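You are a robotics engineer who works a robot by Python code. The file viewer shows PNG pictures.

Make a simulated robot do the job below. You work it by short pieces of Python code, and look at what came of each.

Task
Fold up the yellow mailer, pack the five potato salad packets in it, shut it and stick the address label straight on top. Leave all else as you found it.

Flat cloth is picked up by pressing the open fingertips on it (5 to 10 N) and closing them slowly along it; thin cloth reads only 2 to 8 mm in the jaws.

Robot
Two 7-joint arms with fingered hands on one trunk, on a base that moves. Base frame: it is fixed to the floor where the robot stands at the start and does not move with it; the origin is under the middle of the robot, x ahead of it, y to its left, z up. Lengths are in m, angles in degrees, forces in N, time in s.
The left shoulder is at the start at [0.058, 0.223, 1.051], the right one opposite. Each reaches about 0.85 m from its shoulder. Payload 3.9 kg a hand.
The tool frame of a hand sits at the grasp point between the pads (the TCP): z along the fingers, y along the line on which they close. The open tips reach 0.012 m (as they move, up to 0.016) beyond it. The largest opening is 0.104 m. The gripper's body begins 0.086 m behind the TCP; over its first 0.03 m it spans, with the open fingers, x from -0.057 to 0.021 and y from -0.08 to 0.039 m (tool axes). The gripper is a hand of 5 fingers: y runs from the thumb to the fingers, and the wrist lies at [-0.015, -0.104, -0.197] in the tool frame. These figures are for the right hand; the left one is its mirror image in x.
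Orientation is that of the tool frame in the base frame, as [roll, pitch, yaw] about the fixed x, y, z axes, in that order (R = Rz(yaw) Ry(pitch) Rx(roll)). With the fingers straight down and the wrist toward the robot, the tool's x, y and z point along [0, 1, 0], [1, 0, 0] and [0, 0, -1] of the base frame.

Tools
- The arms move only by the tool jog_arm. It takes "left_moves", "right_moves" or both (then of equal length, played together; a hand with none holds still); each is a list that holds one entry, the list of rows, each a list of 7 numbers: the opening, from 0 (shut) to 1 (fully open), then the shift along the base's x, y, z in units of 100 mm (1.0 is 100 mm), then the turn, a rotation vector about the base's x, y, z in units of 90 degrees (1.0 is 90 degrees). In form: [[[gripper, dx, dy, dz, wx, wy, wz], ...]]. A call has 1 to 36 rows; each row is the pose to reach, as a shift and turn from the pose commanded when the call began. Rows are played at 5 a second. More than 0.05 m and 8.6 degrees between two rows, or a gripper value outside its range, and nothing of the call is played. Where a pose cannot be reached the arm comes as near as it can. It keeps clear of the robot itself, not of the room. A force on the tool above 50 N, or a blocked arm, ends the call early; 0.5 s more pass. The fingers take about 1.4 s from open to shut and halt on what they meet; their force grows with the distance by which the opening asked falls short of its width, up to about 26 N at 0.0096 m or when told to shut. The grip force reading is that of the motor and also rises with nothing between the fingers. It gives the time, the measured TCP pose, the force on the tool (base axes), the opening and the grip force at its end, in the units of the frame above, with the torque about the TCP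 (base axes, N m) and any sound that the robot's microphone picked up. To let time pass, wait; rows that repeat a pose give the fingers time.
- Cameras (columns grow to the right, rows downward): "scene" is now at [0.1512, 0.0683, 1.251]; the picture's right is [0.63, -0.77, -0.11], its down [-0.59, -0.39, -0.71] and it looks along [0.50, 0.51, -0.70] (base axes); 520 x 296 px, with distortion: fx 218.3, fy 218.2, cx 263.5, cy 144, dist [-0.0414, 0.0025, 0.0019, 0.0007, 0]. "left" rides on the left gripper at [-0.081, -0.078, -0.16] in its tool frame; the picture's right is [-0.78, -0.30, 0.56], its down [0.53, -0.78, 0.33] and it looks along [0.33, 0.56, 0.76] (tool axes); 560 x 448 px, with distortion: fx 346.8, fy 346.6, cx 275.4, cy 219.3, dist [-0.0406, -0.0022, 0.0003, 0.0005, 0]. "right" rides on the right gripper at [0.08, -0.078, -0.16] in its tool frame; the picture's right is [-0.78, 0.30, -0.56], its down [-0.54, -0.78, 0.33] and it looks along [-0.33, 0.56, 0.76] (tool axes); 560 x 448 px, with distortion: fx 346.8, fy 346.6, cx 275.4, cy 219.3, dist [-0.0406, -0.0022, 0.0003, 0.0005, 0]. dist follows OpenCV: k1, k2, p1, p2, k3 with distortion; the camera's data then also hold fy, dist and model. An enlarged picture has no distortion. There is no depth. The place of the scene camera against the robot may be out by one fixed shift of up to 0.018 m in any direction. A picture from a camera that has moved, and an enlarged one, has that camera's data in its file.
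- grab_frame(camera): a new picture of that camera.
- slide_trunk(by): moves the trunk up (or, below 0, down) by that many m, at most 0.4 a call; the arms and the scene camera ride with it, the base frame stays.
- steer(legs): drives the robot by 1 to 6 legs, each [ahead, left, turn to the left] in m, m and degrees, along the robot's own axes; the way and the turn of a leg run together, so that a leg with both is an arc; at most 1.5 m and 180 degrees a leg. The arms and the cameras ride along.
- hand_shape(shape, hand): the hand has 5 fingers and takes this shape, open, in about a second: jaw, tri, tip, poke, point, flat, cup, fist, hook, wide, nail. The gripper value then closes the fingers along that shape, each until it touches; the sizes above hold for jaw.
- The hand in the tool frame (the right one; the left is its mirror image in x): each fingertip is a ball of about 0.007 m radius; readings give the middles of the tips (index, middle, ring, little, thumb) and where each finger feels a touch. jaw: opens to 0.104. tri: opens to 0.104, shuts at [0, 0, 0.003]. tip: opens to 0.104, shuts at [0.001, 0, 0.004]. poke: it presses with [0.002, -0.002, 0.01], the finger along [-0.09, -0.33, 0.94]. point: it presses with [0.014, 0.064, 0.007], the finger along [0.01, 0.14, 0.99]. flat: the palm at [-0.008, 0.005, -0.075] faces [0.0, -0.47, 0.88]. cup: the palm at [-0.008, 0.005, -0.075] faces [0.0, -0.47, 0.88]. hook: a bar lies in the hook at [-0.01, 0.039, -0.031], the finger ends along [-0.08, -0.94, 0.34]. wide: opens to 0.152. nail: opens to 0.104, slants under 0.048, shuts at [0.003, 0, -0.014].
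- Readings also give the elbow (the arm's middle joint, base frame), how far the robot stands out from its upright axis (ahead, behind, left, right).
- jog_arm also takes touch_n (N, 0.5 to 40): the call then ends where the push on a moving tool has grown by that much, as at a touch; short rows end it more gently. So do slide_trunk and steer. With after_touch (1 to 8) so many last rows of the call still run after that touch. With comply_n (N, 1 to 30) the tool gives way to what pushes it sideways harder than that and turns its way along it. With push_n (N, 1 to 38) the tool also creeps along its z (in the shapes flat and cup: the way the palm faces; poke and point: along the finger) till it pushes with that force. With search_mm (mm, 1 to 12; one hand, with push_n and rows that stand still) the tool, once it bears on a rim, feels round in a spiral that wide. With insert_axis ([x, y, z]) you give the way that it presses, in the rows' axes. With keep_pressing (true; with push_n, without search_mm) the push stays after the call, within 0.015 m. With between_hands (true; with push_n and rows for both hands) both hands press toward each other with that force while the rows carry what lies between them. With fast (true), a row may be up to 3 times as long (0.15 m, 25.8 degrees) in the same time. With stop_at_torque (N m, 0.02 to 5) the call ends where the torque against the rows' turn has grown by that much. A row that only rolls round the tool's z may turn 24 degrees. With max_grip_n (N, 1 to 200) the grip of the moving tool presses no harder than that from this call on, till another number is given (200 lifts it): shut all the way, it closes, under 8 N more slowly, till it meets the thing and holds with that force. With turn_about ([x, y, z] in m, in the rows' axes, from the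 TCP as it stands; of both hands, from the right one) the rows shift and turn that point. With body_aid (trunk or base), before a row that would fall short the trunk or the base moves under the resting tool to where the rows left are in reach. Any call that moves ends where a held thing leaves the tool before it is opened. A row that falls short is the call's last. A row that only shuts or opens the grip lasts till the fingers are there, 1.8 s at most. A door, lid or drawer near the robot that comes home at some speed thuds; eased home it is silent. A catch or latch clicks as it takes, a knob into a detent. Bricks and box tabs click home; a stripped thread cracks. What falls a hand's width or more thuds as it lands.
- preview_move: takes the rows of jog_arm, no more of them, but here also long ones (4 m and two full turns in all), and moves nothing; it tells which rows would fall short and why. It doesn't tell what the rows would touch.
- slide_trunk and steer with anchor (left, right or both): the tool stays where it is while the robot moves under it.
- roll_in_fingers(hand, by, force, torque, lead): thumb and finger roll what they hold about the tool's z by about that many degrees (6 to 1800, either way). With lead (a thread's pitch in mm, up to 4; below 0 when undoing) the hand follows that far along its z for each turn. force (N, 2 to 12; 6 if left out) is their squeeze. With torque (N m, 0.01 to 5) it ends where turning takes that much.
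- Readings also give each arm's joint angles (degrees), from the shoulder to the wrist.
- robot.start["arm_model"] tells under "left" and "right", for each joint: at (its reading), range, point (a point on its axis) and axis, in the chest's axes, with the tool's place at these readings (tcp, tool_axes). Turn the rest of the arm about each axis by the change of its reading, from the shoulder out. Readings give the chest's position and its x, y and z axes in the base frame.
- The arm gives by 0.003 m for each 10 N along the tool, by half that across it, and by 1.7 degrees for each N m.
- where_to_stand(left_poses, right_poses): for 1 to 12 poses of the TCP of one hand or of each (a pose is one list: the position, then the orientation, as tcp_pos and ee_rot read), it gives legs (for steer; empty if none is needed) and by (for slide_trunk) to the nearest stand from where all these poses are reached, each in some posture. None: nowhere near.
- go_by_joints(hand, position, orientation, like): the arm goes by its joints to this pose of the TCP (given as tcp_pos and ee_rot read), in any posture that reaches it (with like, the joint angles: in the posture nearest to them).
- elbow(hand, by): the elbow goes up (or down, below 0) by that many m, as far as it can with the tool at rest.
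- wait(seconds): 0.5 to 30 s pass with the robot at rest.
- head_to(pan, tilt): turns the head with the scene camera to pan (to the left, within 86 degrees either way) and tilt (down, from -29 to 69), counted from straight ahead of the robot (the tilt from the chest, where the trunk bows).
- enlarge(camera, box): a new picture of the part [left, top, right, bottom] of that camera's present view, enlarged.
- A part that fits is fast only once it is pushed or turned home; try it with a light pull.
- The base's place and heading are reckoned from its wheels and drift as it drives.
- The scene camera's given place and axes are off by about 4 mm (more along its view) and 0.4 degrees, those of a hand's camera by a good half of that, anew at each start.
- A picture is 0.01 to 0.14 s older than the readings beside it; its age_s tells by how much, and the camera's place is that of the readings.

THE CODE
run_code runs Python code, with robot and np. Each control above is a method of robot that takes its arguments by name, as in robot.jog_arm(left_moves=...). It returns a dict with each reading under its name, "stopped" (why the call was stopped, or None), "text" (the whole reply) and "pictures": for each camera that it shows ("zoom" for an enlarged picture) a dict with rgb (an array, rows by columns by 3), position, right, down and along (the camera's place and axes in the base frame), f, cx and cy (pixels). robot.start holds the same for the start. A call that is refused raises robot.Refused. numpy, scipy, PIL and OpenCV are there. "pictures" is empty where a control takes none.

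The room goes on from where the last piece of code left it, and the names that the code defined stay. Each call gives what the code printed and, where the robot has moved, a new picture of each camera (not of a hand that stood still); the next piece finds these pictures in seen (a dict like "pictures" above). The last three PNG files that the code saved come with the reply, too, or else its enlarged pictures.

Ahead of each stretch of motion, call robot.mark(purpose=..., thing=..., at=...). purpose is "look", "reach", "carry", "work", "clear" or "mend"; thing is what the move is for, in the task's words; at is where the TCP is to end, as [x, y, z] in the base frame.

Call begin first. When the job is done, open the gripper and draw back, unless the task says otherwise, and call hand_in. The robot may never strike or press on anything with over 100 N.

Request:
begin()

```text
The code runs in /workdir/runs/start0.
time: 0.0
left_tcp_pos: [0.3087, 0.4156, 1.0035]
left_ee_rot: [179.9, 0.1, 89.9]
left_contact_force: [0.2, 0.1, -0.3]
left_moment: [0.0, 0.03, 0.06]
left_opening: 0.1037
left_grasp_force: 0.0
left_shape: jaw
left_fingertips: [[-0.0057, 0.0578, 0.003], [0.011, 0.0592, 0.0044], [0.0274, 0.0603, 0.0001], [0.0435, 0.0571, -0.0194], [0.0, -0.0588, 0.002]]
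left_joint angles: [81.4, 117.4, -42.8, 131.9, 104.0, -72.0, 22.3]
left_elbow: [-0.0665, 0.5178, 1.1103]
right_tcp_pos: [0.4297, 0.075, 0.9898]
right_ee_rot: [180.0, 0.1, 90.1]
right_contact_force: [-0.3, -0.3, 0.3]
right_moment: [-0.01, -0.01, 0.0]
right_opening: 0.1034
right_grasp_force: 0.0
right_shape: jaw
right_fingertips: [[0.0058, 0.058, 0.0028], [-0.0109, 0.059, 0.0039], [-0.0278, 0.0588, 0.0003], [-0.0423, 0.0564, -0.0186], [-0.0001, -0.0584, 0.0021]]
right_joint angles: [125.2, 7.2, -88.5, 106.1, -100.8, 93.1, -81.5]
right_elbow: [0.3538, -0.2434, 1.1946]
trunk travel left (down, up): [-0.175, 0.216]
robot x, y, heading: [-0.0015, 0.003, -0.4]
stands out: [0.506, 0.424, 0.596, 0.297]
chest position: [0.0177, 0.0034, 1.0565]
chest axes: [[0.986, -0.0004, -0.1669], [0.0, 1.0, -0.0022], [0.1669, 0.0021, 0.986]]
head pan, tilt: [40.0, 37.2]
at 0 s; pictures: scene, right, left
```

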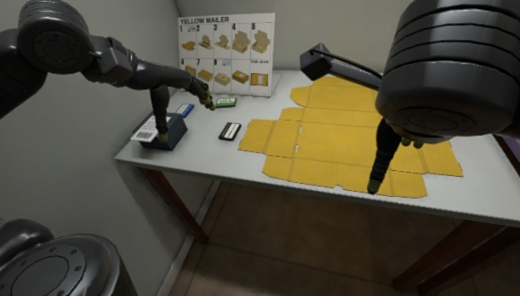

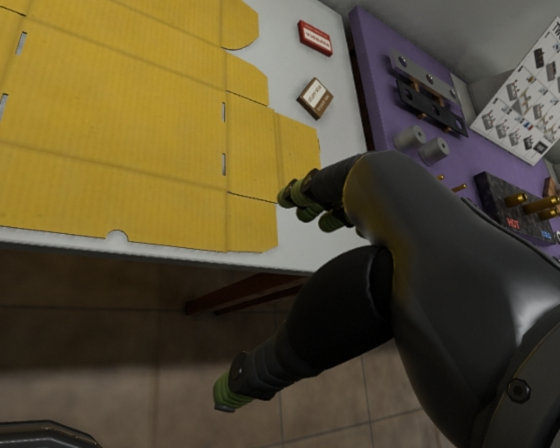

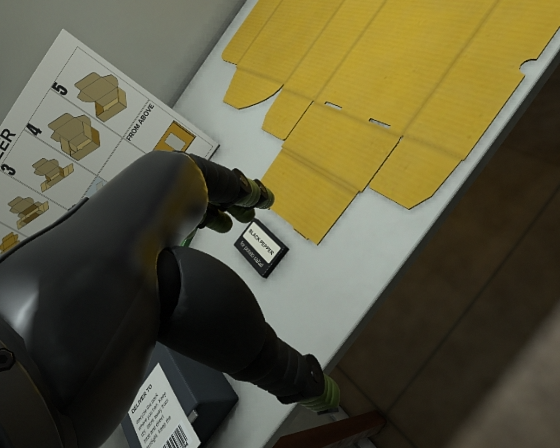

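```python
import numpy as np, cv2
from PIL import Image
print(robot.start.keys())
for k,v in robot.start['pictures'].items():
    print(k,{a:(b if a!='rgb' else b.shape) for a,b in v.items()})
r=robot.enlarge(camera='scene',box=[170,5,290,105])
print(r['text'])
Image.fromarray(r['pictures']['zoom']['rgb']).save('z1.png')
print(r['pictures']['zoom']['rgb'].shape)
r=robot.enlarge(camera='scene',box=[110,80,270,170])
Image.fromarray(r['pictures']['zoom']['rgb']).save('z2.png')
print(robot.start['arm_model'])
```

```text
dict_keys(['stopped', 'text', 'time', 'left_tcp_pos', 'left_ee_rot', 'left_contact_force', 'left_moment', 'left_opening', 'left_grasp_force', 'left_shape', 'left_fingertips', 'left_joint angles', 'left_elbow', 'right_tcp_pos', 'right_ee_rot', 'right_contact_force', 'right_moment', 'right_opening', 'right_grasp_force', 'right_shape', 'right_fingertips', 'right_joint angles', 'right_elbow', 'trunk travel left (down, up)', 'robot x, y, heading', 'stands out', 'chest position', 'chest axes', 'head pan, tilt', 'pictures', 'arm_model'])
scene {'position': array([0.1512, 0.0683, 1.251 ]), 'right': array([ 0.6333, -0.7666, -0.1055]), 'down': array([-0.5902, -0.3903, -0.7066]), 'along': array([ 0.5005,  0.5098, -0.6997]), 'f': 218.3, 'cx': 263.5, 'cy': 144.0, 'fy': 218.2, 'dist': array([-0.0414,  0.0025,  0.0019,  0.0007,  0.    ]), 'model': 'radial', 'age_s': 0.021, 'rgb': (296, 520, 3)}
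right {'position': array([0.3508, 0.1556, 1.1479]), 'right': array([ 0.2979, -0.7751,  0.5573]), 'down': array([-0.7765, -0.5363, -0.3308]), 'along': array([ 0.5552, -0.3342, -0.7616]), 'f': 346.8, 'cx': 275.4, 'cy': 219.3, 'fy': 346.6, 'dist': array([-0.0406, -0.0022,  0.0003,  0.0005,  0.    ]), 'model': 'radial', 'age_s': 0.026, 'rgb': (448, 560, 3)}
left {'position': array([0.2287, 0.3358, 1.1629]), 'right': array([-0.2946, -0.7772, -0.5561]), 'down': array([-0.7771,  0.5335, -0.3338]), 'along': array([ 0.5561,  0.3338, -0.7611]), 'f': 346.8, 'cx': 275.4, 'cy': 219.3, 'fy': 346.6, 'dist': array([-0.0406, -0.0022,  0.0003,  0.0005,  0.    ]), 'model': 'radial', 'age_s': 0.035, 'rgb': (448, 560, 3)}
2.84 times; it has an f, cx and cy of its own
(295, 520, 3)
{'left': {'at': [81.42, 117.42, -42.77, 131.94, 103.99, -72.02, 22.3], 'range': [[-66.0, 170.0], [-23.0, 147.0], [-147.0, 147.0], [2.0, 144.0], [-164.0, 164.0], [-115.0, 115.0], [-172.0, 172.0]], 'point': [[0.0395, 0.1513, 0.0009], [0.0394, 0.2208, 0.001], [-0.0053, 0.308, 0.008], [-0.0957, 0.5177, 0.0369], [-0.0128, 0.5001, 0.0877], [0.1576, 0.4258, 0.1754], [0.1976, 0.4259, 0.1377]], 'axis': [[0.0004, -1.0, -0.0021], [0.1489, -0.0021, 0.9889], [0.4556, -0.8874, -0.0704], [0.5432, 0.3399, -0.7677], [-0.8291, 0.3613, -0.4267], [-0.2597, -0.9247, -0.2783], [-0.7269, -0.0025, 0.6867]], 'slides': [False, False, False, False, False, False, False], 'tcp': [0.2936, 0.4114, -0.0016], 'tool_axes': [[-0.0009, 1.0, 0.0027], [0.9859, 0.0004, 0.1672], [0.1672, 0.0028, -0.9859]]}, 'right': {'at': [125.24, 7.15, -88.54, 106.11, -100.8, 93.05, -81.47], 'range': [[-66.0, 170.0], [-23.0, 147.0], [-147.0, 147.0], [2.0, 144.0], [-164.0, 164.0], [-115.0, 115.0], [-172.0, 172.0]], 'point': [[0.0396, -0.1558, 0.0002], [0.0396, -0.2253,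 0.0001], [0.1192, -0.2377, 0.0563], [0.3068, -0.2466, 0.1895], [0.3091, -0.1479, 0.1945], [0.28, 0.0551, 0.1805], [0.3199, 0.0553, 0.1427]], 'axis': [[0.0004, -1.0, -0.0021], [0.5773, 0.002, -0.8166], [0.8103, -0.1254, 0.5725], [-0.5796, -0.0272, 0.8144], [-0.1416, 0.9876, -0.0678], [-0.6796, -0.1468, -0.7187], [0.7263, 0.003, -0.6874]], 'slides': [False, False, False, False, False, False, False], 'tcp': [0.4158, 0.0709, 0.0035], 'tool_axes': [[-0.0011, 1.0, 0.0033], [0.9861, 0.0005, 0.1664], [0.1664, 0.0034, -0.9861]]}}
at 0 s; pictures: z1.png, z2.png
```

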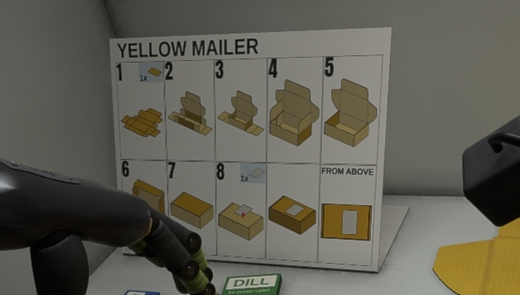

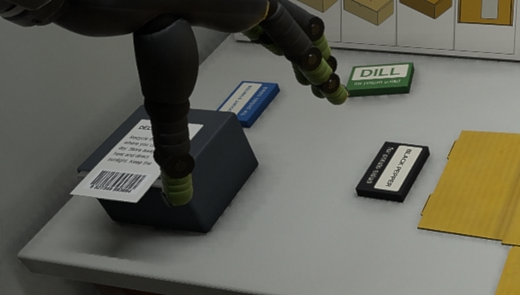

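```python
def Z(cam,box,name,scale=2):
    r=robot.enlarge(camera=cam,box=box)
    p=r['pictures']['zoom']
    im=Image.fromarray(p['rgb'])
    if scale!=1: im=im.resize((int(im.width*scale),int(im.height*scale)),Image.LANCZOS)
    im.save(name)
    return p
Z('scene',[176,22,232,62],'z1.png')
Z('scene',[222,22,280,62],'z2.png')
Z('scene',[180,55,280,100],'z3.png')
```

```text
at 0 s; pictures: z1.png, z2.png, z3.png
```

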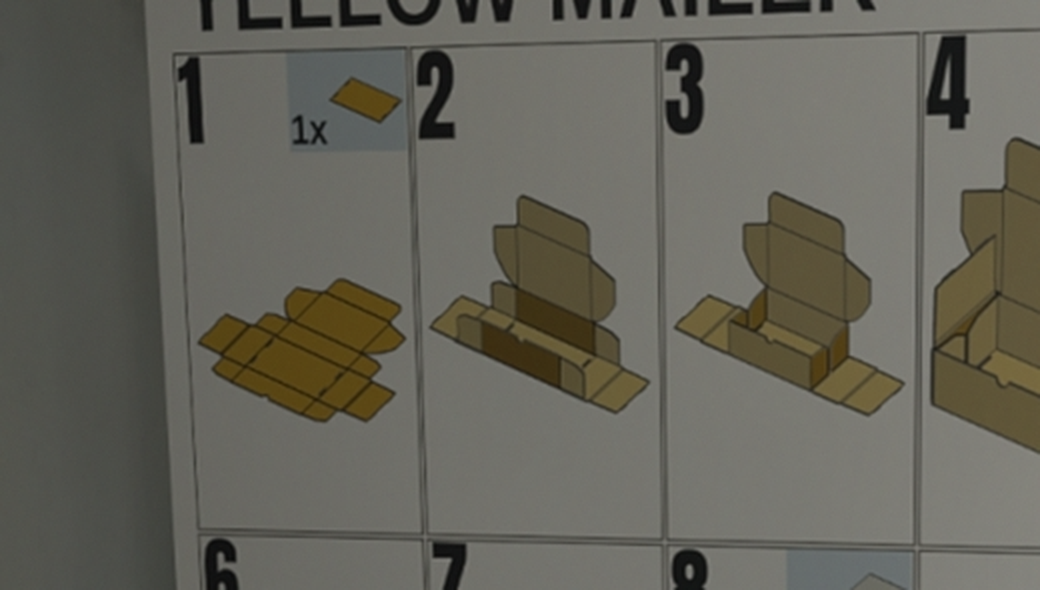

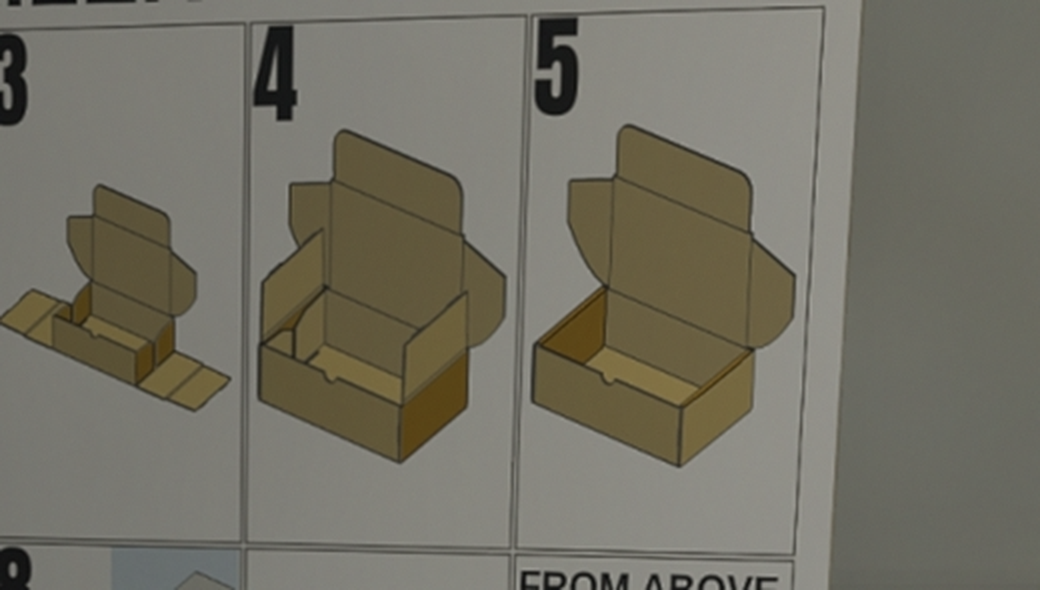

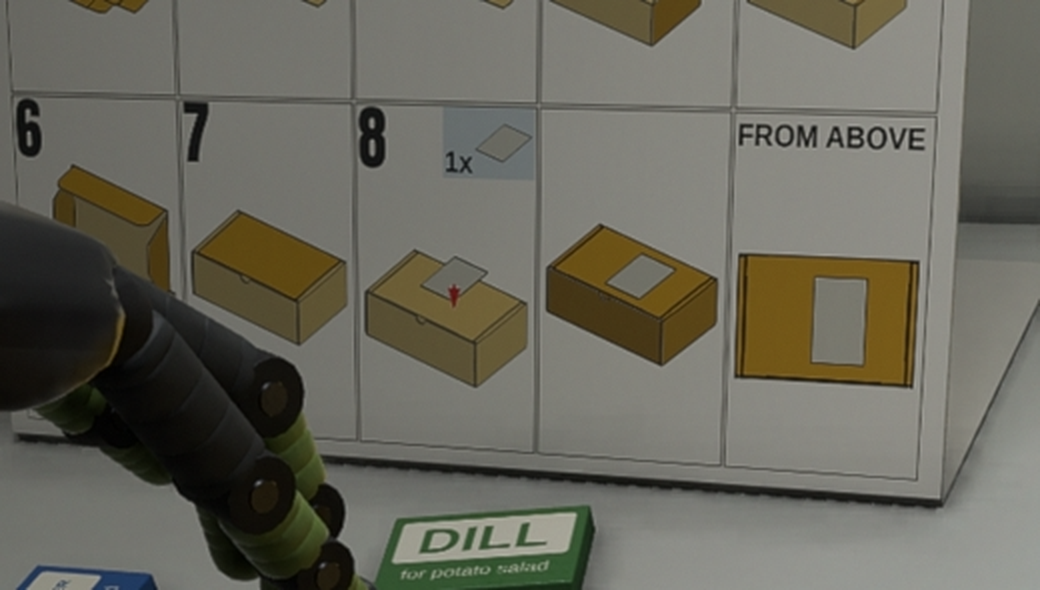

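```python
Z('left',[0,60,150,240],'z1.png')
Z('right',[270,0,400,130],'z2.png')
Z('left',[100,330,260,448],'z3.png')
```

```text
at 0 s; pictures: z1.png, z2.png, z3.png
```

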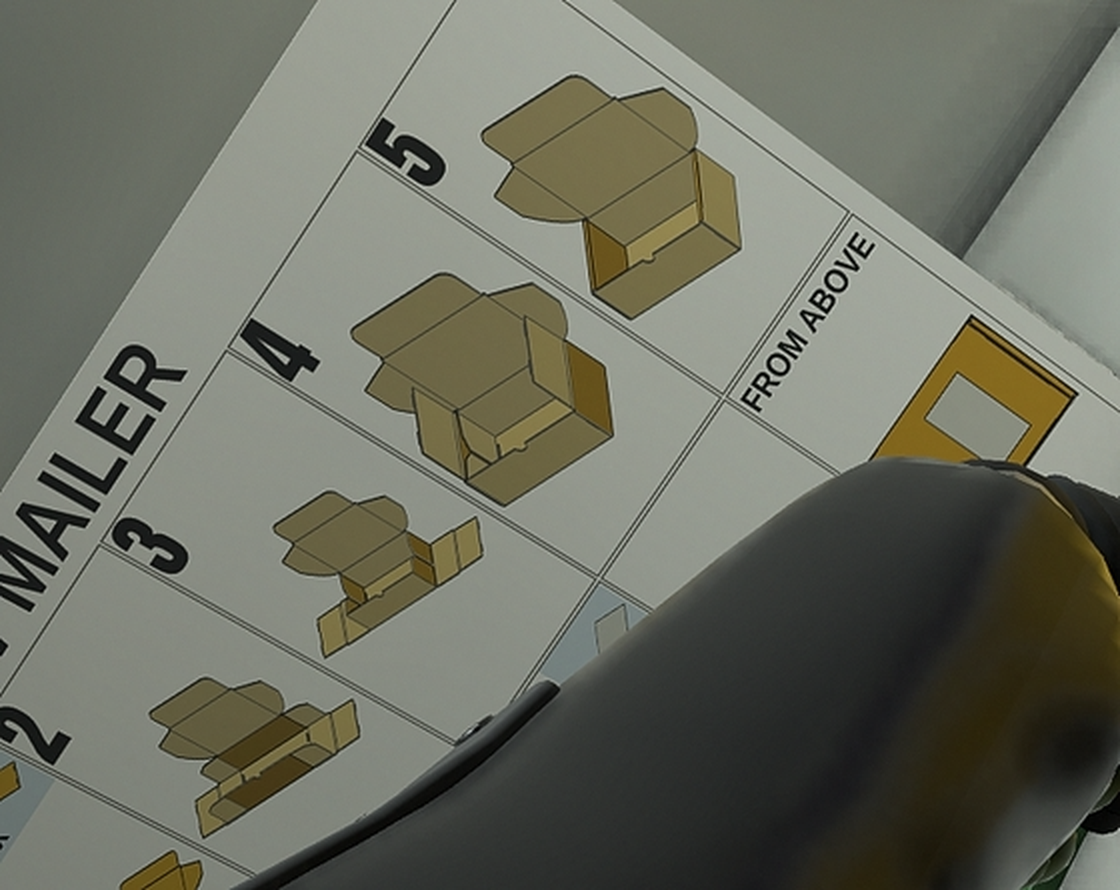

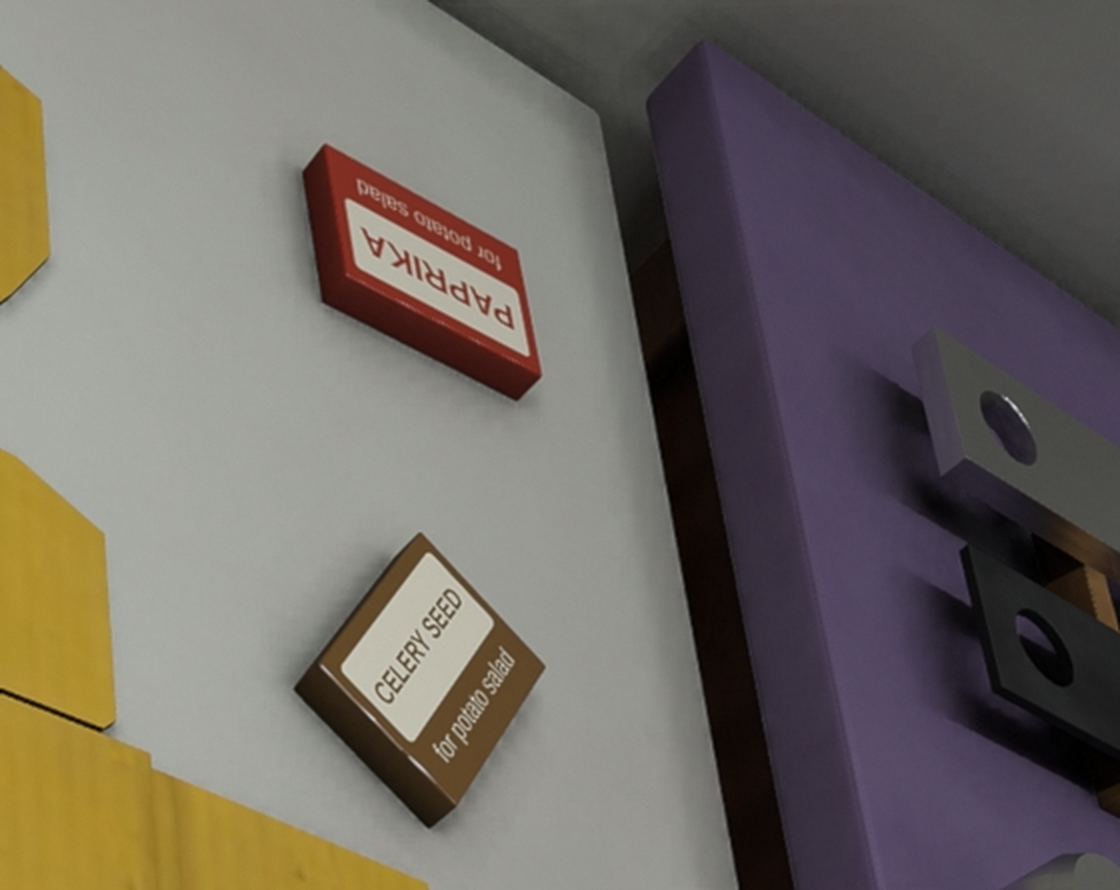

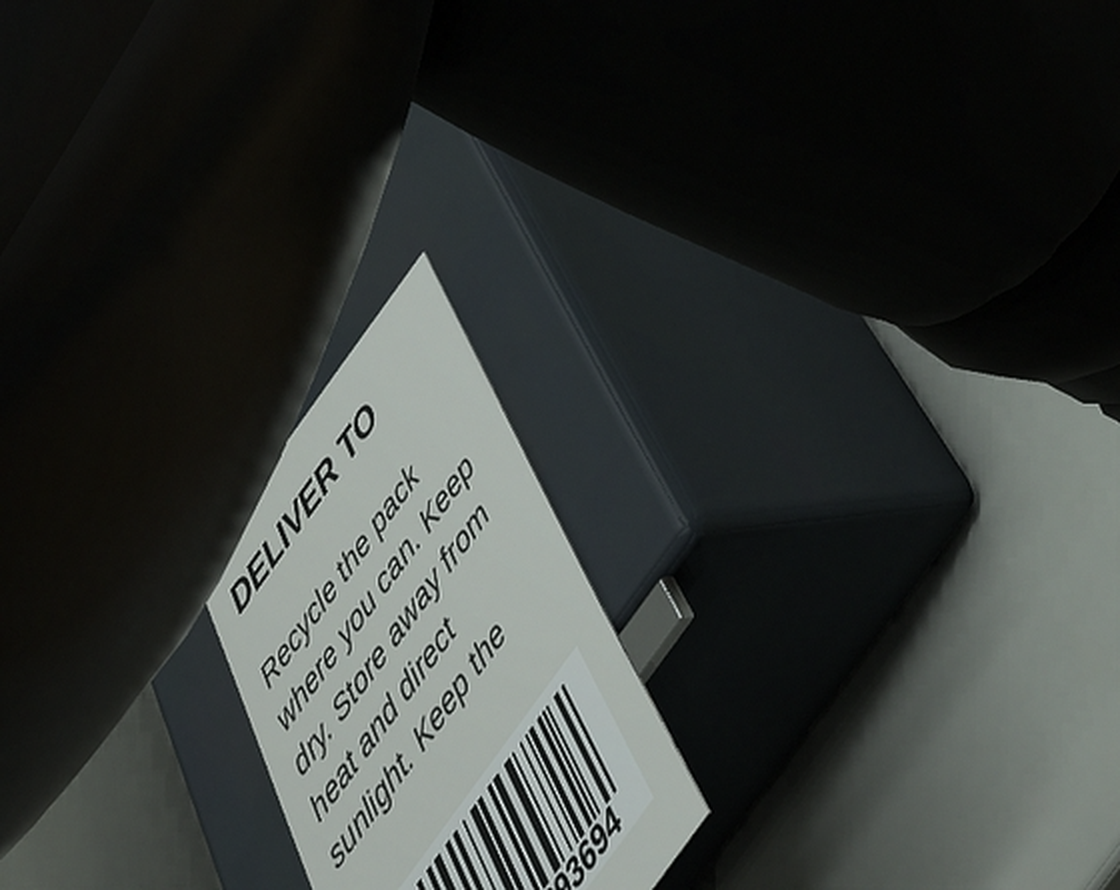

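```python
from scipy.spatial.transform import Rotation as Rot
def ray(p,u,v):
    fx=p['f']; fy=p.get('fy',fx)
    if p.get('dist') is not None and np.any(p['dist']):
        K=np.array([[fx,0,p['cx']],[0,fy,p['cy']],[0,0,1.]])
        xy=cv2.undistortPoints(np.array([[[u,v]]],float),K,np.array(p['dist'],float))[0,0]
    else: xy=((u-p['cx'])/fx,(v-p['cy'])/fy)
    d=np.array(p['along'])+xy[0]*np.array(p['right'])+xy[1]*np.array(p['down'])
    return np.array(p['position']),d/np.linalg.norm(d)
def onz(p,u,v,z):
    o,d=ray(p,u,v); return o+d*(z-o[2])/d[2]
def onplane(p,u,v,p0,n):
    o,d=ray(p,u,v); return o+d*((np.array(p0)-o)@n)/(d@n)
def tri(*obs):
    A=np.zeros((3,3));b=np.zeros(3);R=[]
    for p,u,v in obs:
        o,d=ray(p,u,v);M=np.eye(3)-np.outer(d,d);A+=M;b+=M@o;R.append((o,M))
    x=np.linalg.solve(A,b)
    return x,[round(float(np.linalg.norm(M@(x-o))),4) for o,M in R]
def proj(p,X):
    X=np.atleast_2d(np.array(X,float))-p['position']
    z=X@p['along'];x=X@p['right']/z;y=X@p['down']/z
    if p.get('dist') is not None:
        k1,k2,p1,p2,k3=p['dist'];r2=x*x+y*y;r2=np.minimum(r2,4);f=1+k1*r2+k2*r2**2+k3*r2**3
        x,y=x*f+2*p1*x*y+p2*(r2+2*x*x),y*f+p1*(r2+2*y*y)+2*p2*x*y
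    uv=np.stack([p['f']*x+p['cx'],p.get('fy',p['f'])*y+p['cy']],1)
    uv[z<=0]=-1e4
    return uv
def ortho(p,z,xr,yr,res=0.001,grid=0.05):
    xs=np.arange(xr[1],xr[0],-res);ys=np.arange(yr[1],yr[0],-res)
    XX,YY=np.meshgrid(xs,ys,indexing='ij')
    uv=proj(p,np.stack([XX.ravel(),YY.ravel(),np.full(XX.size,z)],1)).astype(np.float32)
    im=cv2.remap(p['rgb'],uv[:,0].reshape(XX.shape),uv[:,1].reshape(XX.shape),cv2.INTER_CUBIC)
    im=np.ascontiguousarray(im)
    if grid:
        for x in np.arange(np.ceil(xr[0]/grid)*grid,xr[1],grid):
            r=int(round((xr[1]-x)/res)); cv2.line(im,(0,r),(12,r),(255,0,0),1); cv2.putText(im,'%.2f'%x,(14,r+4),0,0.4,(255,0,0),1)
            for y in np.arange(np.ceil(yr[0]/grid)*grid,yr[1],grid):
                c=int(round((yr[1]-y)/res)); cv2.drawMarker(im,(c,r),(255,0,0),cv2.MARKER_CROSS,5,1)
        for y in np.arange(np.ceil(yr[0]/grid)*grid,yr[1],grid):
            c=int(round((yr[1]-y)/res)); cv2.putText(im,'%.2f'%y,(c-15,12),0,0.4,(255,0,0),1)
    return im
def save(im,n): Image.fromarray(im).save(n)
S0=robot.start['pictures']
zl=Z('left',[300,40,560,248],'z1.png')
zr=Z('right',[0,20,290,252],'z2.png')
zs=Z('scene',[230,70,470,206],'z3.png')
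```

```text
at 0 s; pictures: z1.png, z2.png, z3.png
```

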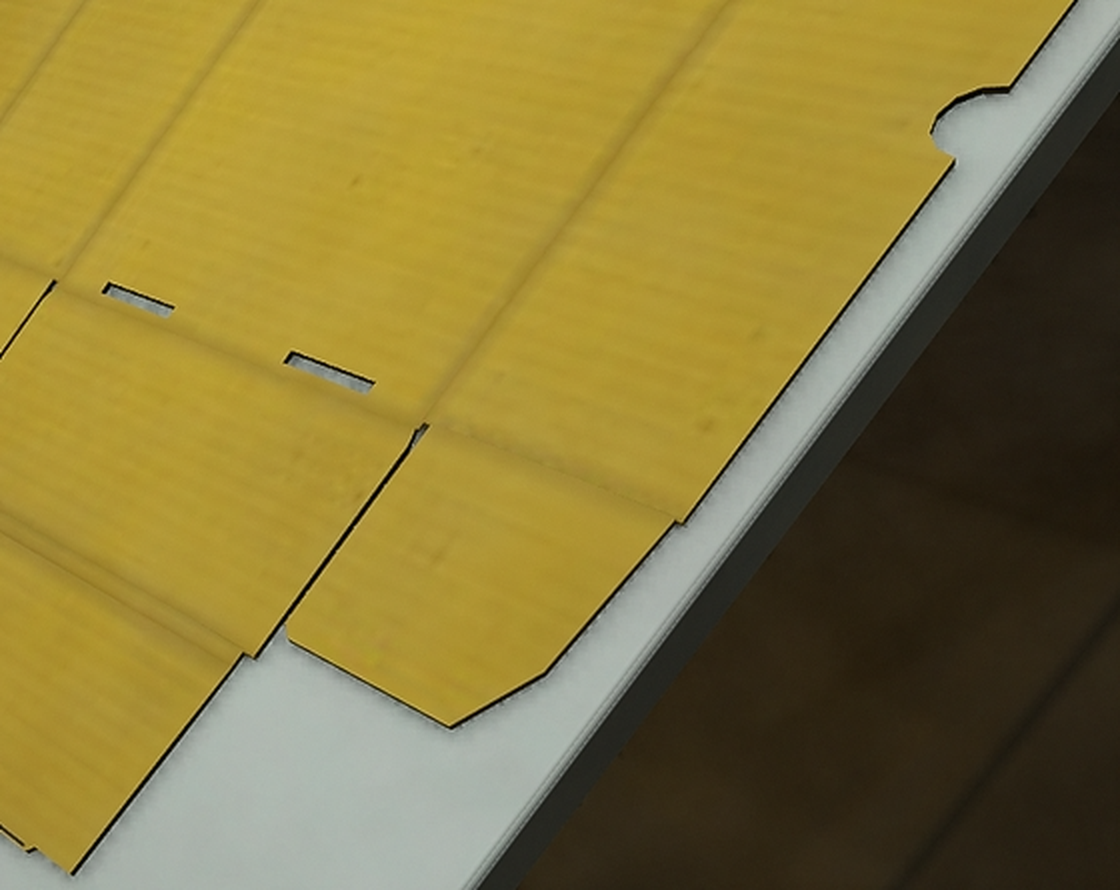

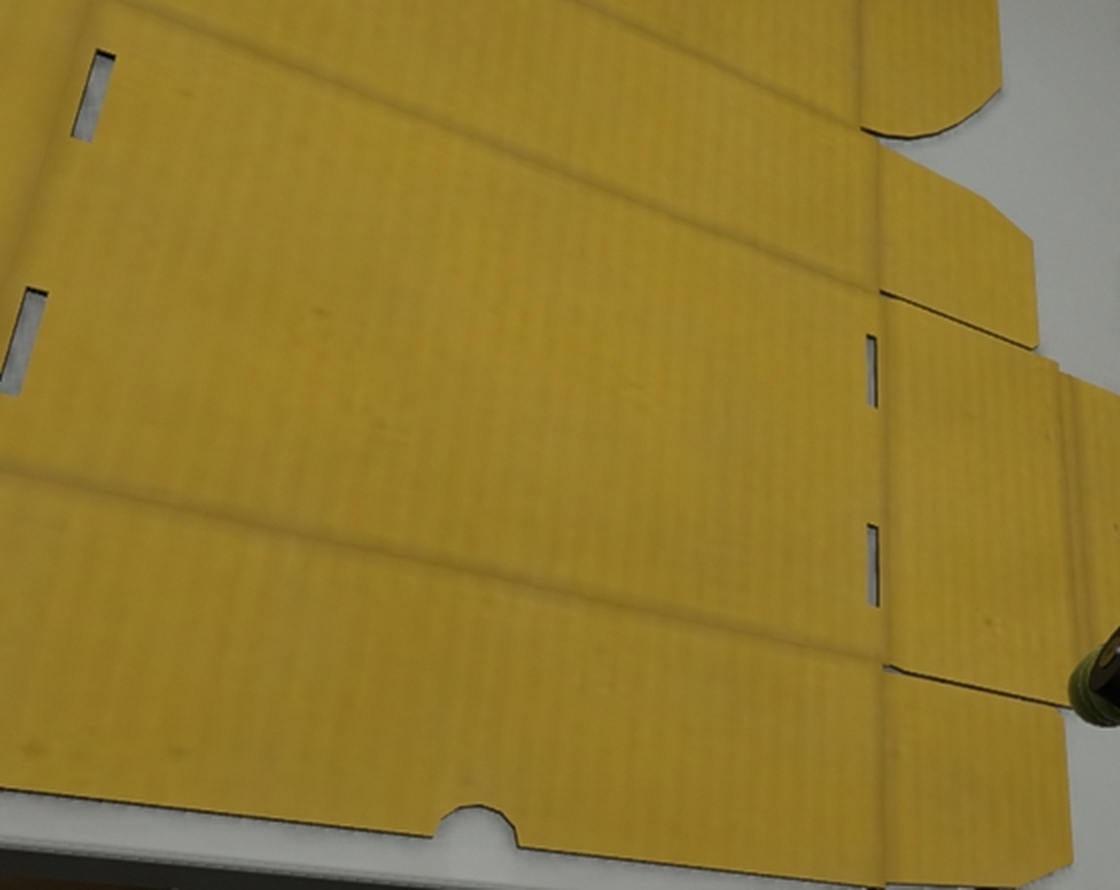

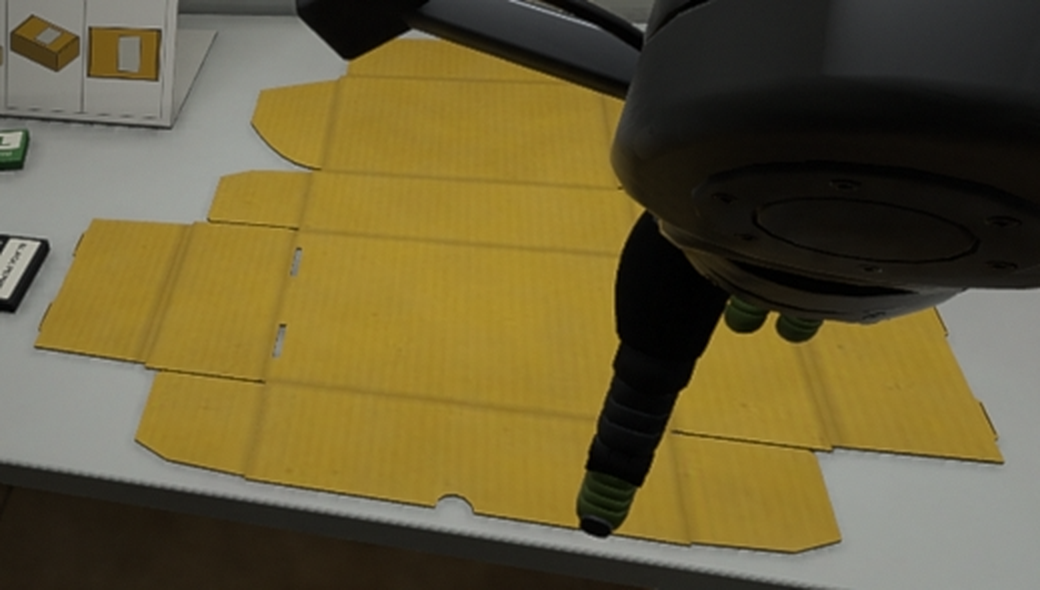

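```python
def h(u,v): return ((u+0.5)/2-0.5,(v+0.5)/2-0.5)
print('notchL',tri((zl,*h(954,160)),(zr,*h(433,835)),(zs,*h(437,505))), tri((zl,*h(954,160)),(zr,*h(433,835))))
print('notchR',tri((zl,*h(1008,88)),(zr,*h(519,845)),(zs,*h(474,510))), tri((zl,*h(1008,88)),(zr,*h(519,845))))
print('slot far',tri((zl,*h(139,300)),(zr,*h(93,95)),(zs,*h(295,261))),tri((zl,*h(139,300)),(zr,*h(93,95))))
print('slot near',tri((zl,*h(329,372)),(zr,*h(23,342)),(zs,*h(279,340))),tri((zl,*h(329,372)),(zr,*h(23,342))))
```

```text
notchL (array([0.47348897, 0.16434353, 0.78302113]), [0.0028, 0.0041, 0.0066]) (array([0.47663612, 0.16266018, 0.78361091]), [0.0008, 0.0008])
notchR (array([0.48187782, 0.14501222, 0.78454258]), [0.0026, 0.0046, 0.0071]) (array([0.4859289 , 0.14269225, 0.78370546]), [0.0008, 0.0008])
slot far (array([0.60986584, 0.35021249, 0.78718506]), [0.0031, 0.0044, 0.0073]) (array([0.61546685, 0.34936726, 0.78569191]), [0.0002, 0.0002])
slot near (array([0.53435502, 0.31458549, 0.78503031]), [0.0034, 0.0041, 0.0073]) (array([0.53863063, 0.31311868, 0.78455906]), [0.0002, 0.0002])
at 0 s; pictures: none, as the robot has not moved
```

```python
for n,k in enumerate(['left','right','scene']):
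    save(ortho(S0[k],0.784,(0.2,1.15),(-0.35,0.95),0.00125),'z%d.png'%(n+1))
```

```text
at 0 s; pictures: z1.png, z2.png, z3.png
```

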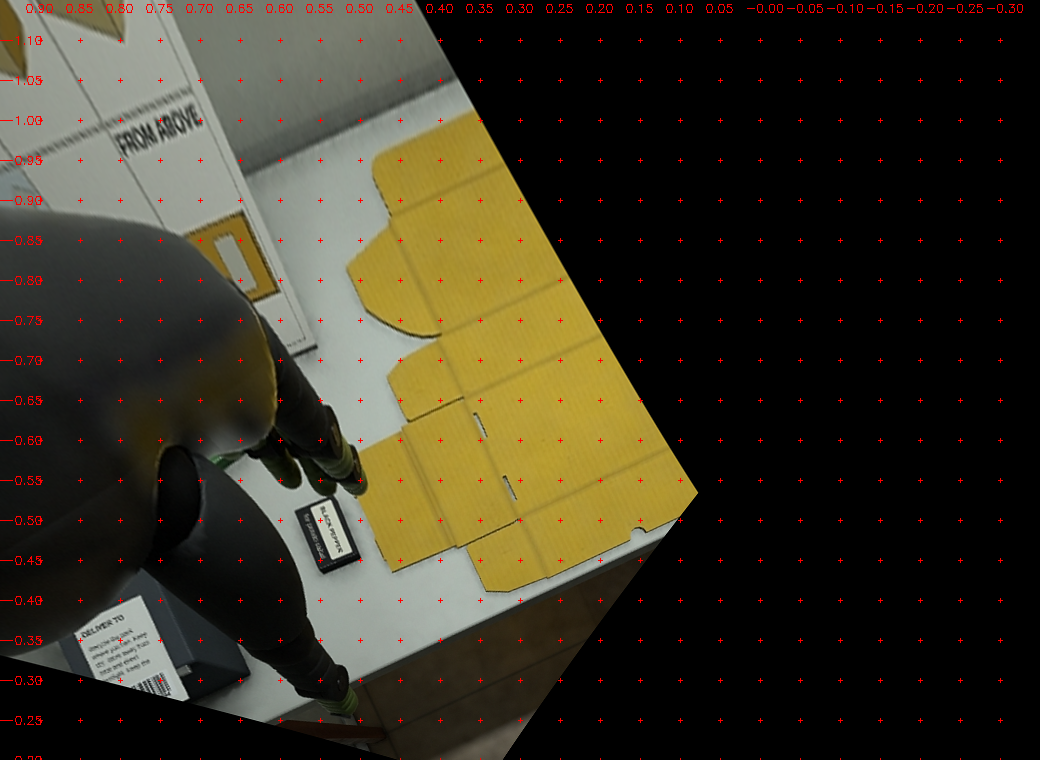

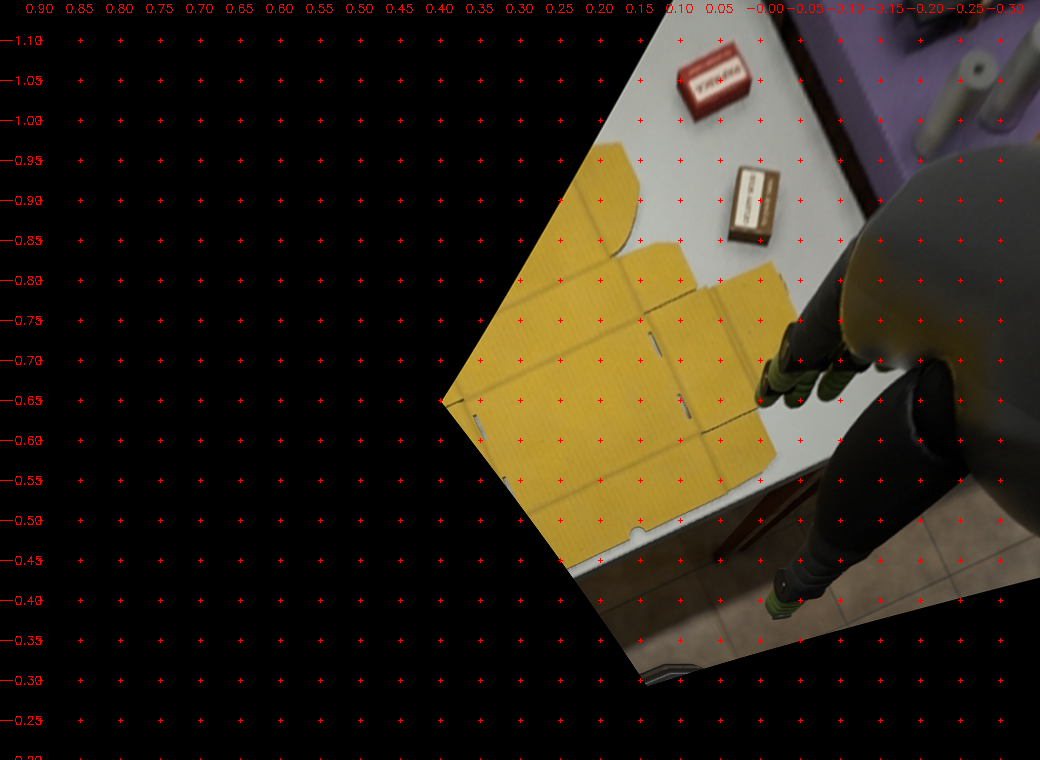

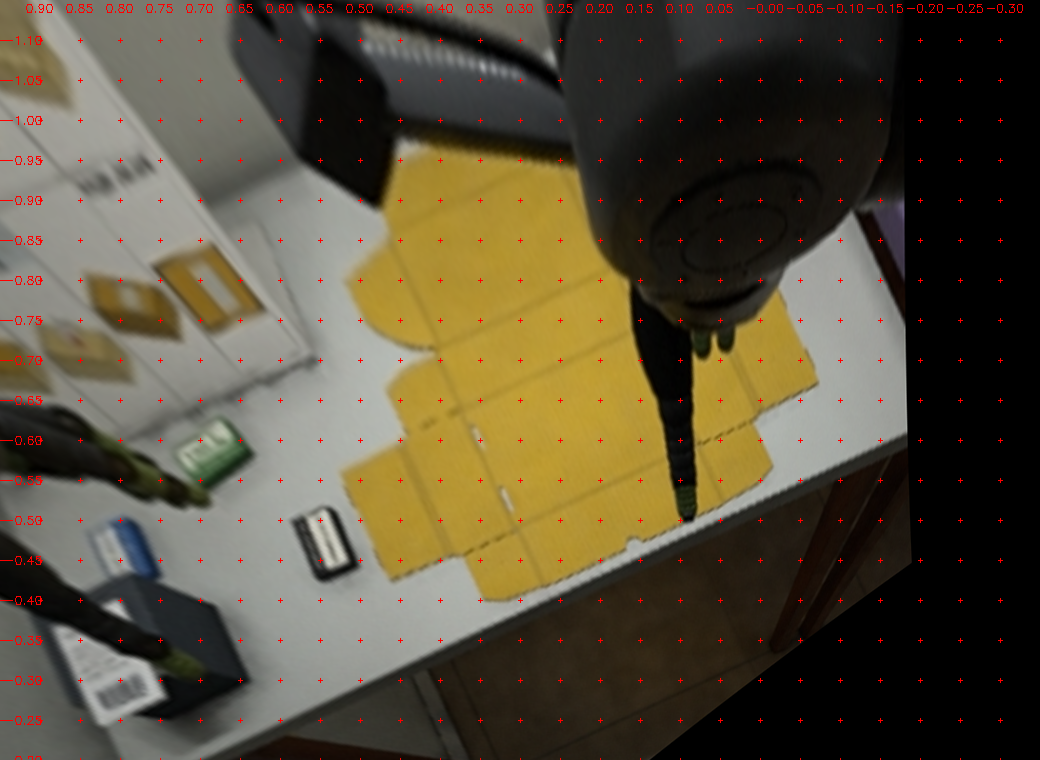

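```python
ZT=0.7845
pts={}
for n,(p,u,v) in dict(FL=(zl,427,425),BL=(zl,55,282),FwL=(zl,685,522),earLtip=(zl,451,726),earLc=(zl,544,674),earLb=(zl,289,638),sideLf=(zl,255,656),innerLf=(zl,72,873),
    FR=(zr,885,665),BR=(zr,880,291),FwR=(zr,883,887),sideRb=(zr,1059,361),backRtop=(zr,879,141),lidR=(zr,861,128),earRb=(zr,1038,346),nL=(zr,433,835),nR=(zr,519,845)).items():
    pts[n]=onz(p,*h(u,v),ZT); print(n,pts[n].round(4))
d=pts['FL']-pts['FR'];print(np.linalg.norm(d),np.degrees(np.arctan2(d[1],d[0]))-90)
d=pts['BL']-pts['BR'];print(np.linalg.norm(d),np.degrees(np.arctan2(d[1],d[0]))-90)
d=pts['BL']-pts['FL'];print(np.linalg.norm(d),np.degrees(np.arctan2(d[1],d[0])))
d=pts['BR']-pts['FR'];print(np.linalg.norm(d),np.degrees(np.arctan2(d[1],d[0])))
C=(pts['FL']+pts['FR']+pts['BL']+pts['BR'])/4;print(C)
```

```text
FL [0.5001 0.3001 0.7845]
BL [0.6518 0.3711 0.7845]
FwL [0.427  0.2653 0.7845]
earLtip [0.4112 0.3421 0.7845]
earLc [0.4103 0.3151 0.7845]
earLb [0.4636 0.3666 0.7845]
sideLf [0.4649 0.3779 0.7845]
innerLf [0.4348 0.4594 0.7845]
FR [0.6084 0.0742 0.7845]
BR [0.7575 0.1448 0.7845]
FwR [0.5344 0.0411 0.7845]
sideRb [0.7943 0.0672 0.7845]
backRtop [0.8295 0.1783 0.7845]
lidR [0.8283 0.1869 0.7845]
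earRb [0.7931 0.0784 0.7845]
nL [0.477  0.1631 0.7845]
nR [0.4864 0.1431 0.7845]
0.2505422822832246 25.613187273436196
0.24982182756061577 25.022915523904246
0.1675633959919895 25.08640488242396
0.16498462157219046 25.332980645473363
[0.62945712 0.2225515  0.7845    ]
at 0 s; pictures: none, as the robot has not moved
```

```python
TH=np.radians(25.25); C=np.array([0.6295,0.2225,0.0])
def RZ(a): return Rot.from_euler('z',a).as_matrix()
RM=RZ(TH)
def M2B(m): return C+np.array(m,float)@RM.T
def B2M(b): return (np.array(b,float)-C)@RM
def camM(p):
    q=dict(p); q['position']=B2M(p['position'])
    for k in('right','down','along'): q[k]=np.array(p[k])@RM
    return q
for n,v in pts.items(): print(n,B2M(v).round(4))
zl2=Z('left',[200,0,400,160],'z3.png'); zr2=Z('right',[160,0,400,260],'z3.png')
a=ortho(camM(S0['left']),ZT,(-0.22,0.48),(-0.1,0.5),0.0007)
save(a,'z1.png')
save(ortho(camM(S0['right']),ZT,(-0.22,0.48),(-0.5,0.15),0.0007),'z2.png')
save(ortho(camM(S0['scene']),ZT,(-0.25,0.55),(-0.5,0.8),0.0012),'z3.png')
print(B2M([0,0,0]))
```

```text
FL [-0.0839  0.1254  0.7845]
BL [0.0836 0.1249 0.7845]
FwL [-0.1649  0.1251  0.7845]
earLtip [-0.1464  0.2013  0.7845]
earLc [-0.1588  0.1773  0.7845]
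earLb [-0.0886  0.201   0.7845]
sideLf [-0.0826  0.2107  0.7845]
innerLf [-0.0751  0.2973  0.7845]
FR [-0.0824 -0.1251  0.7845]
BR [ 0.0826 -0.1249  0.7845]
FwR [-0.1634 -0.1235  0.7845]
sideRb [ 0.0828 -0.2108  0.7845]
backRtop [ 0.162  -0.1253  0.7845]
lidR [ 0.1646 -0.117   0.7845]
earRb [ 0.0865 -0.2001  0.7845]
nL [-0.1632  0.0113  0.7845]
nR [-0.1633 -0.0107  0.7845]
[-0.66426606  0.06728375  0.        ]
at 0 s; pictures: z1.png, z2.png, z3.png
```

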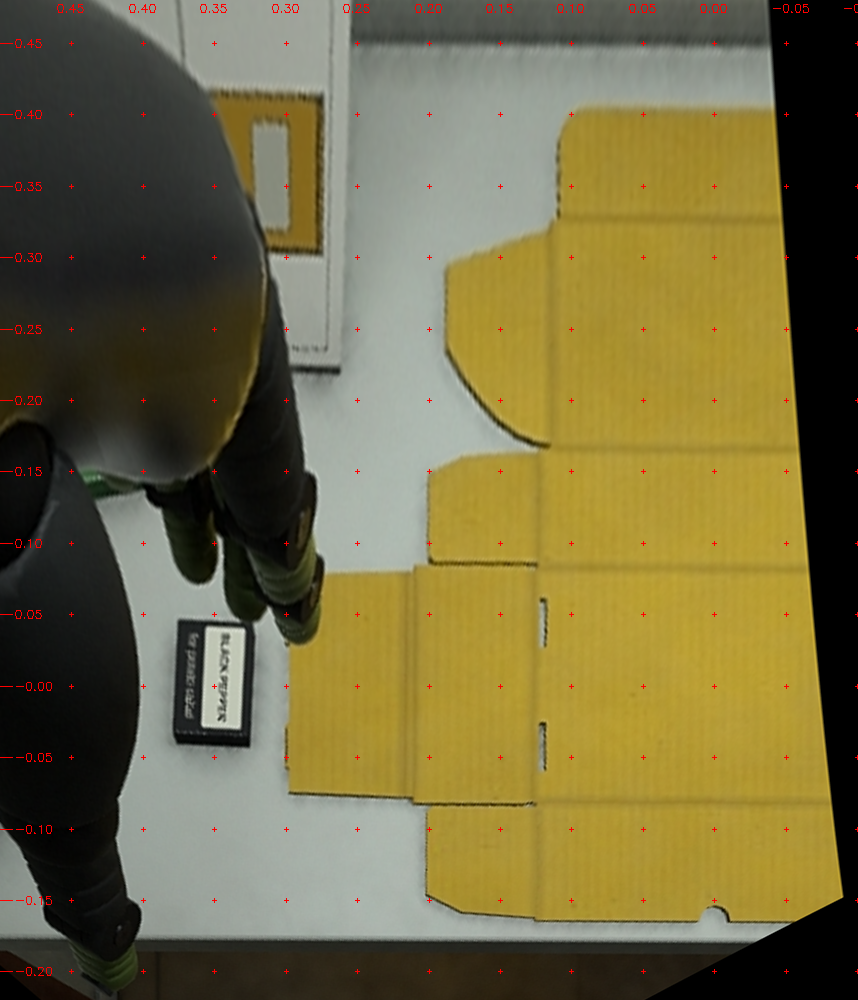

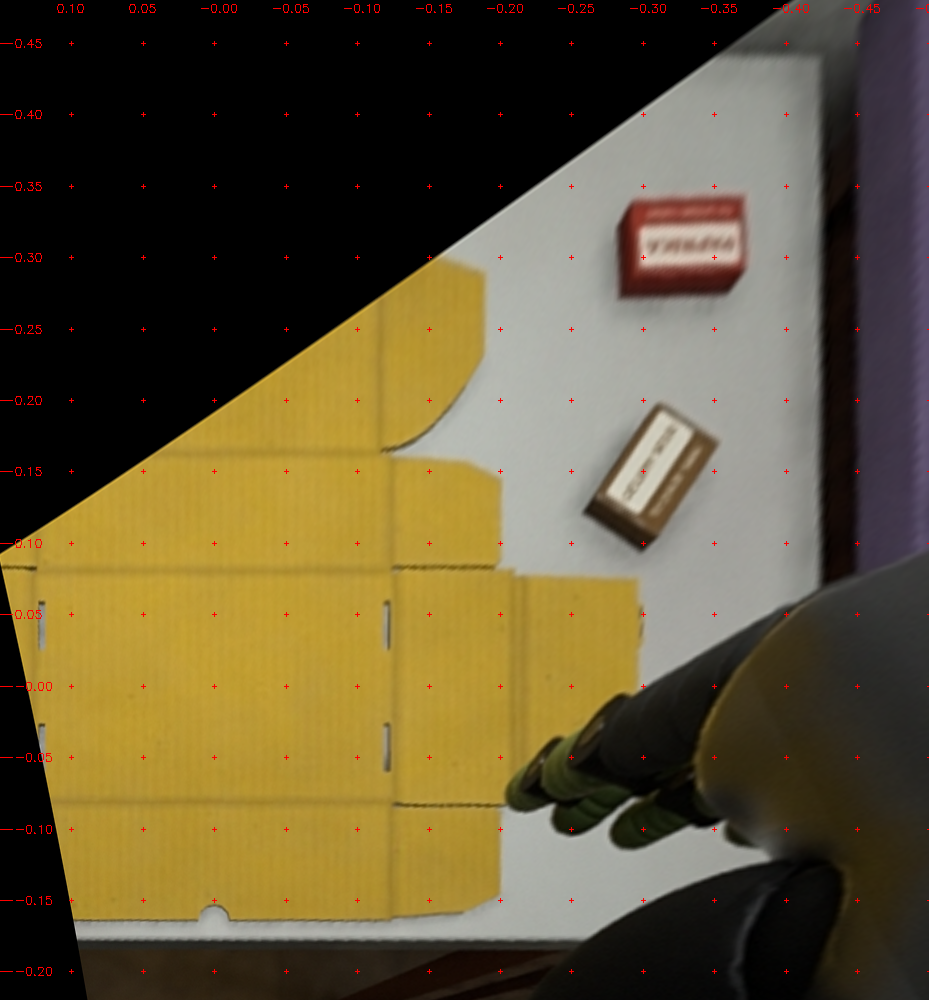

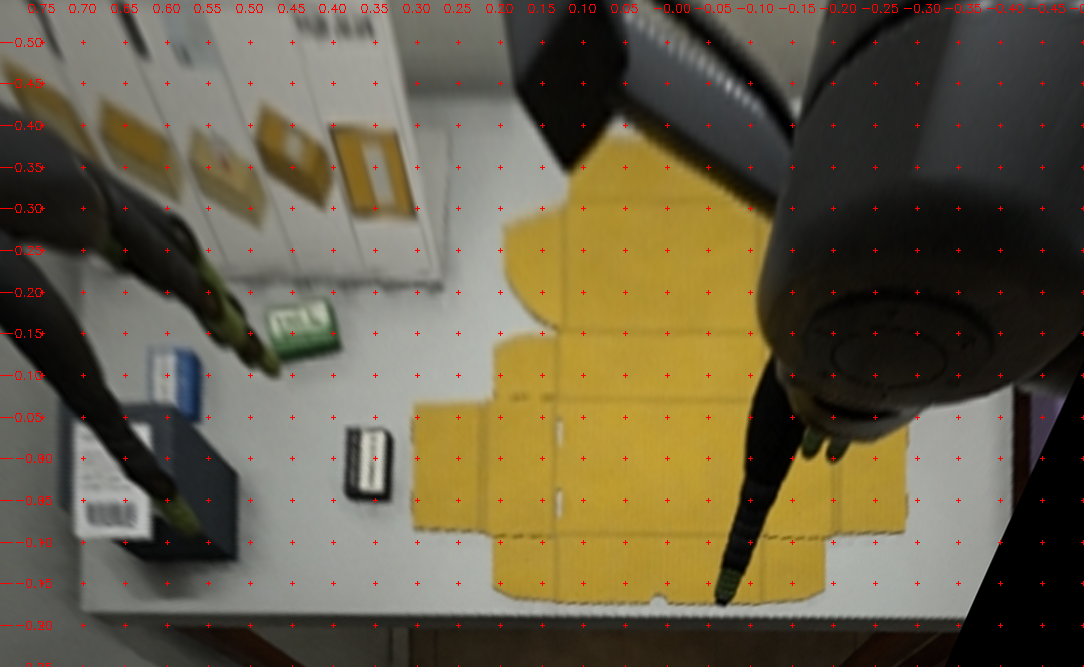

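```python
import time
Z('right',[185,345,285,425],'z1.png')
Z('right',[262,165,362,245],'z2.png')
zn=Z('right',[75,200,168,275],'z3.png')
```

```text
at 0 s; pictures: z1.png, z2.png, z3.png
```

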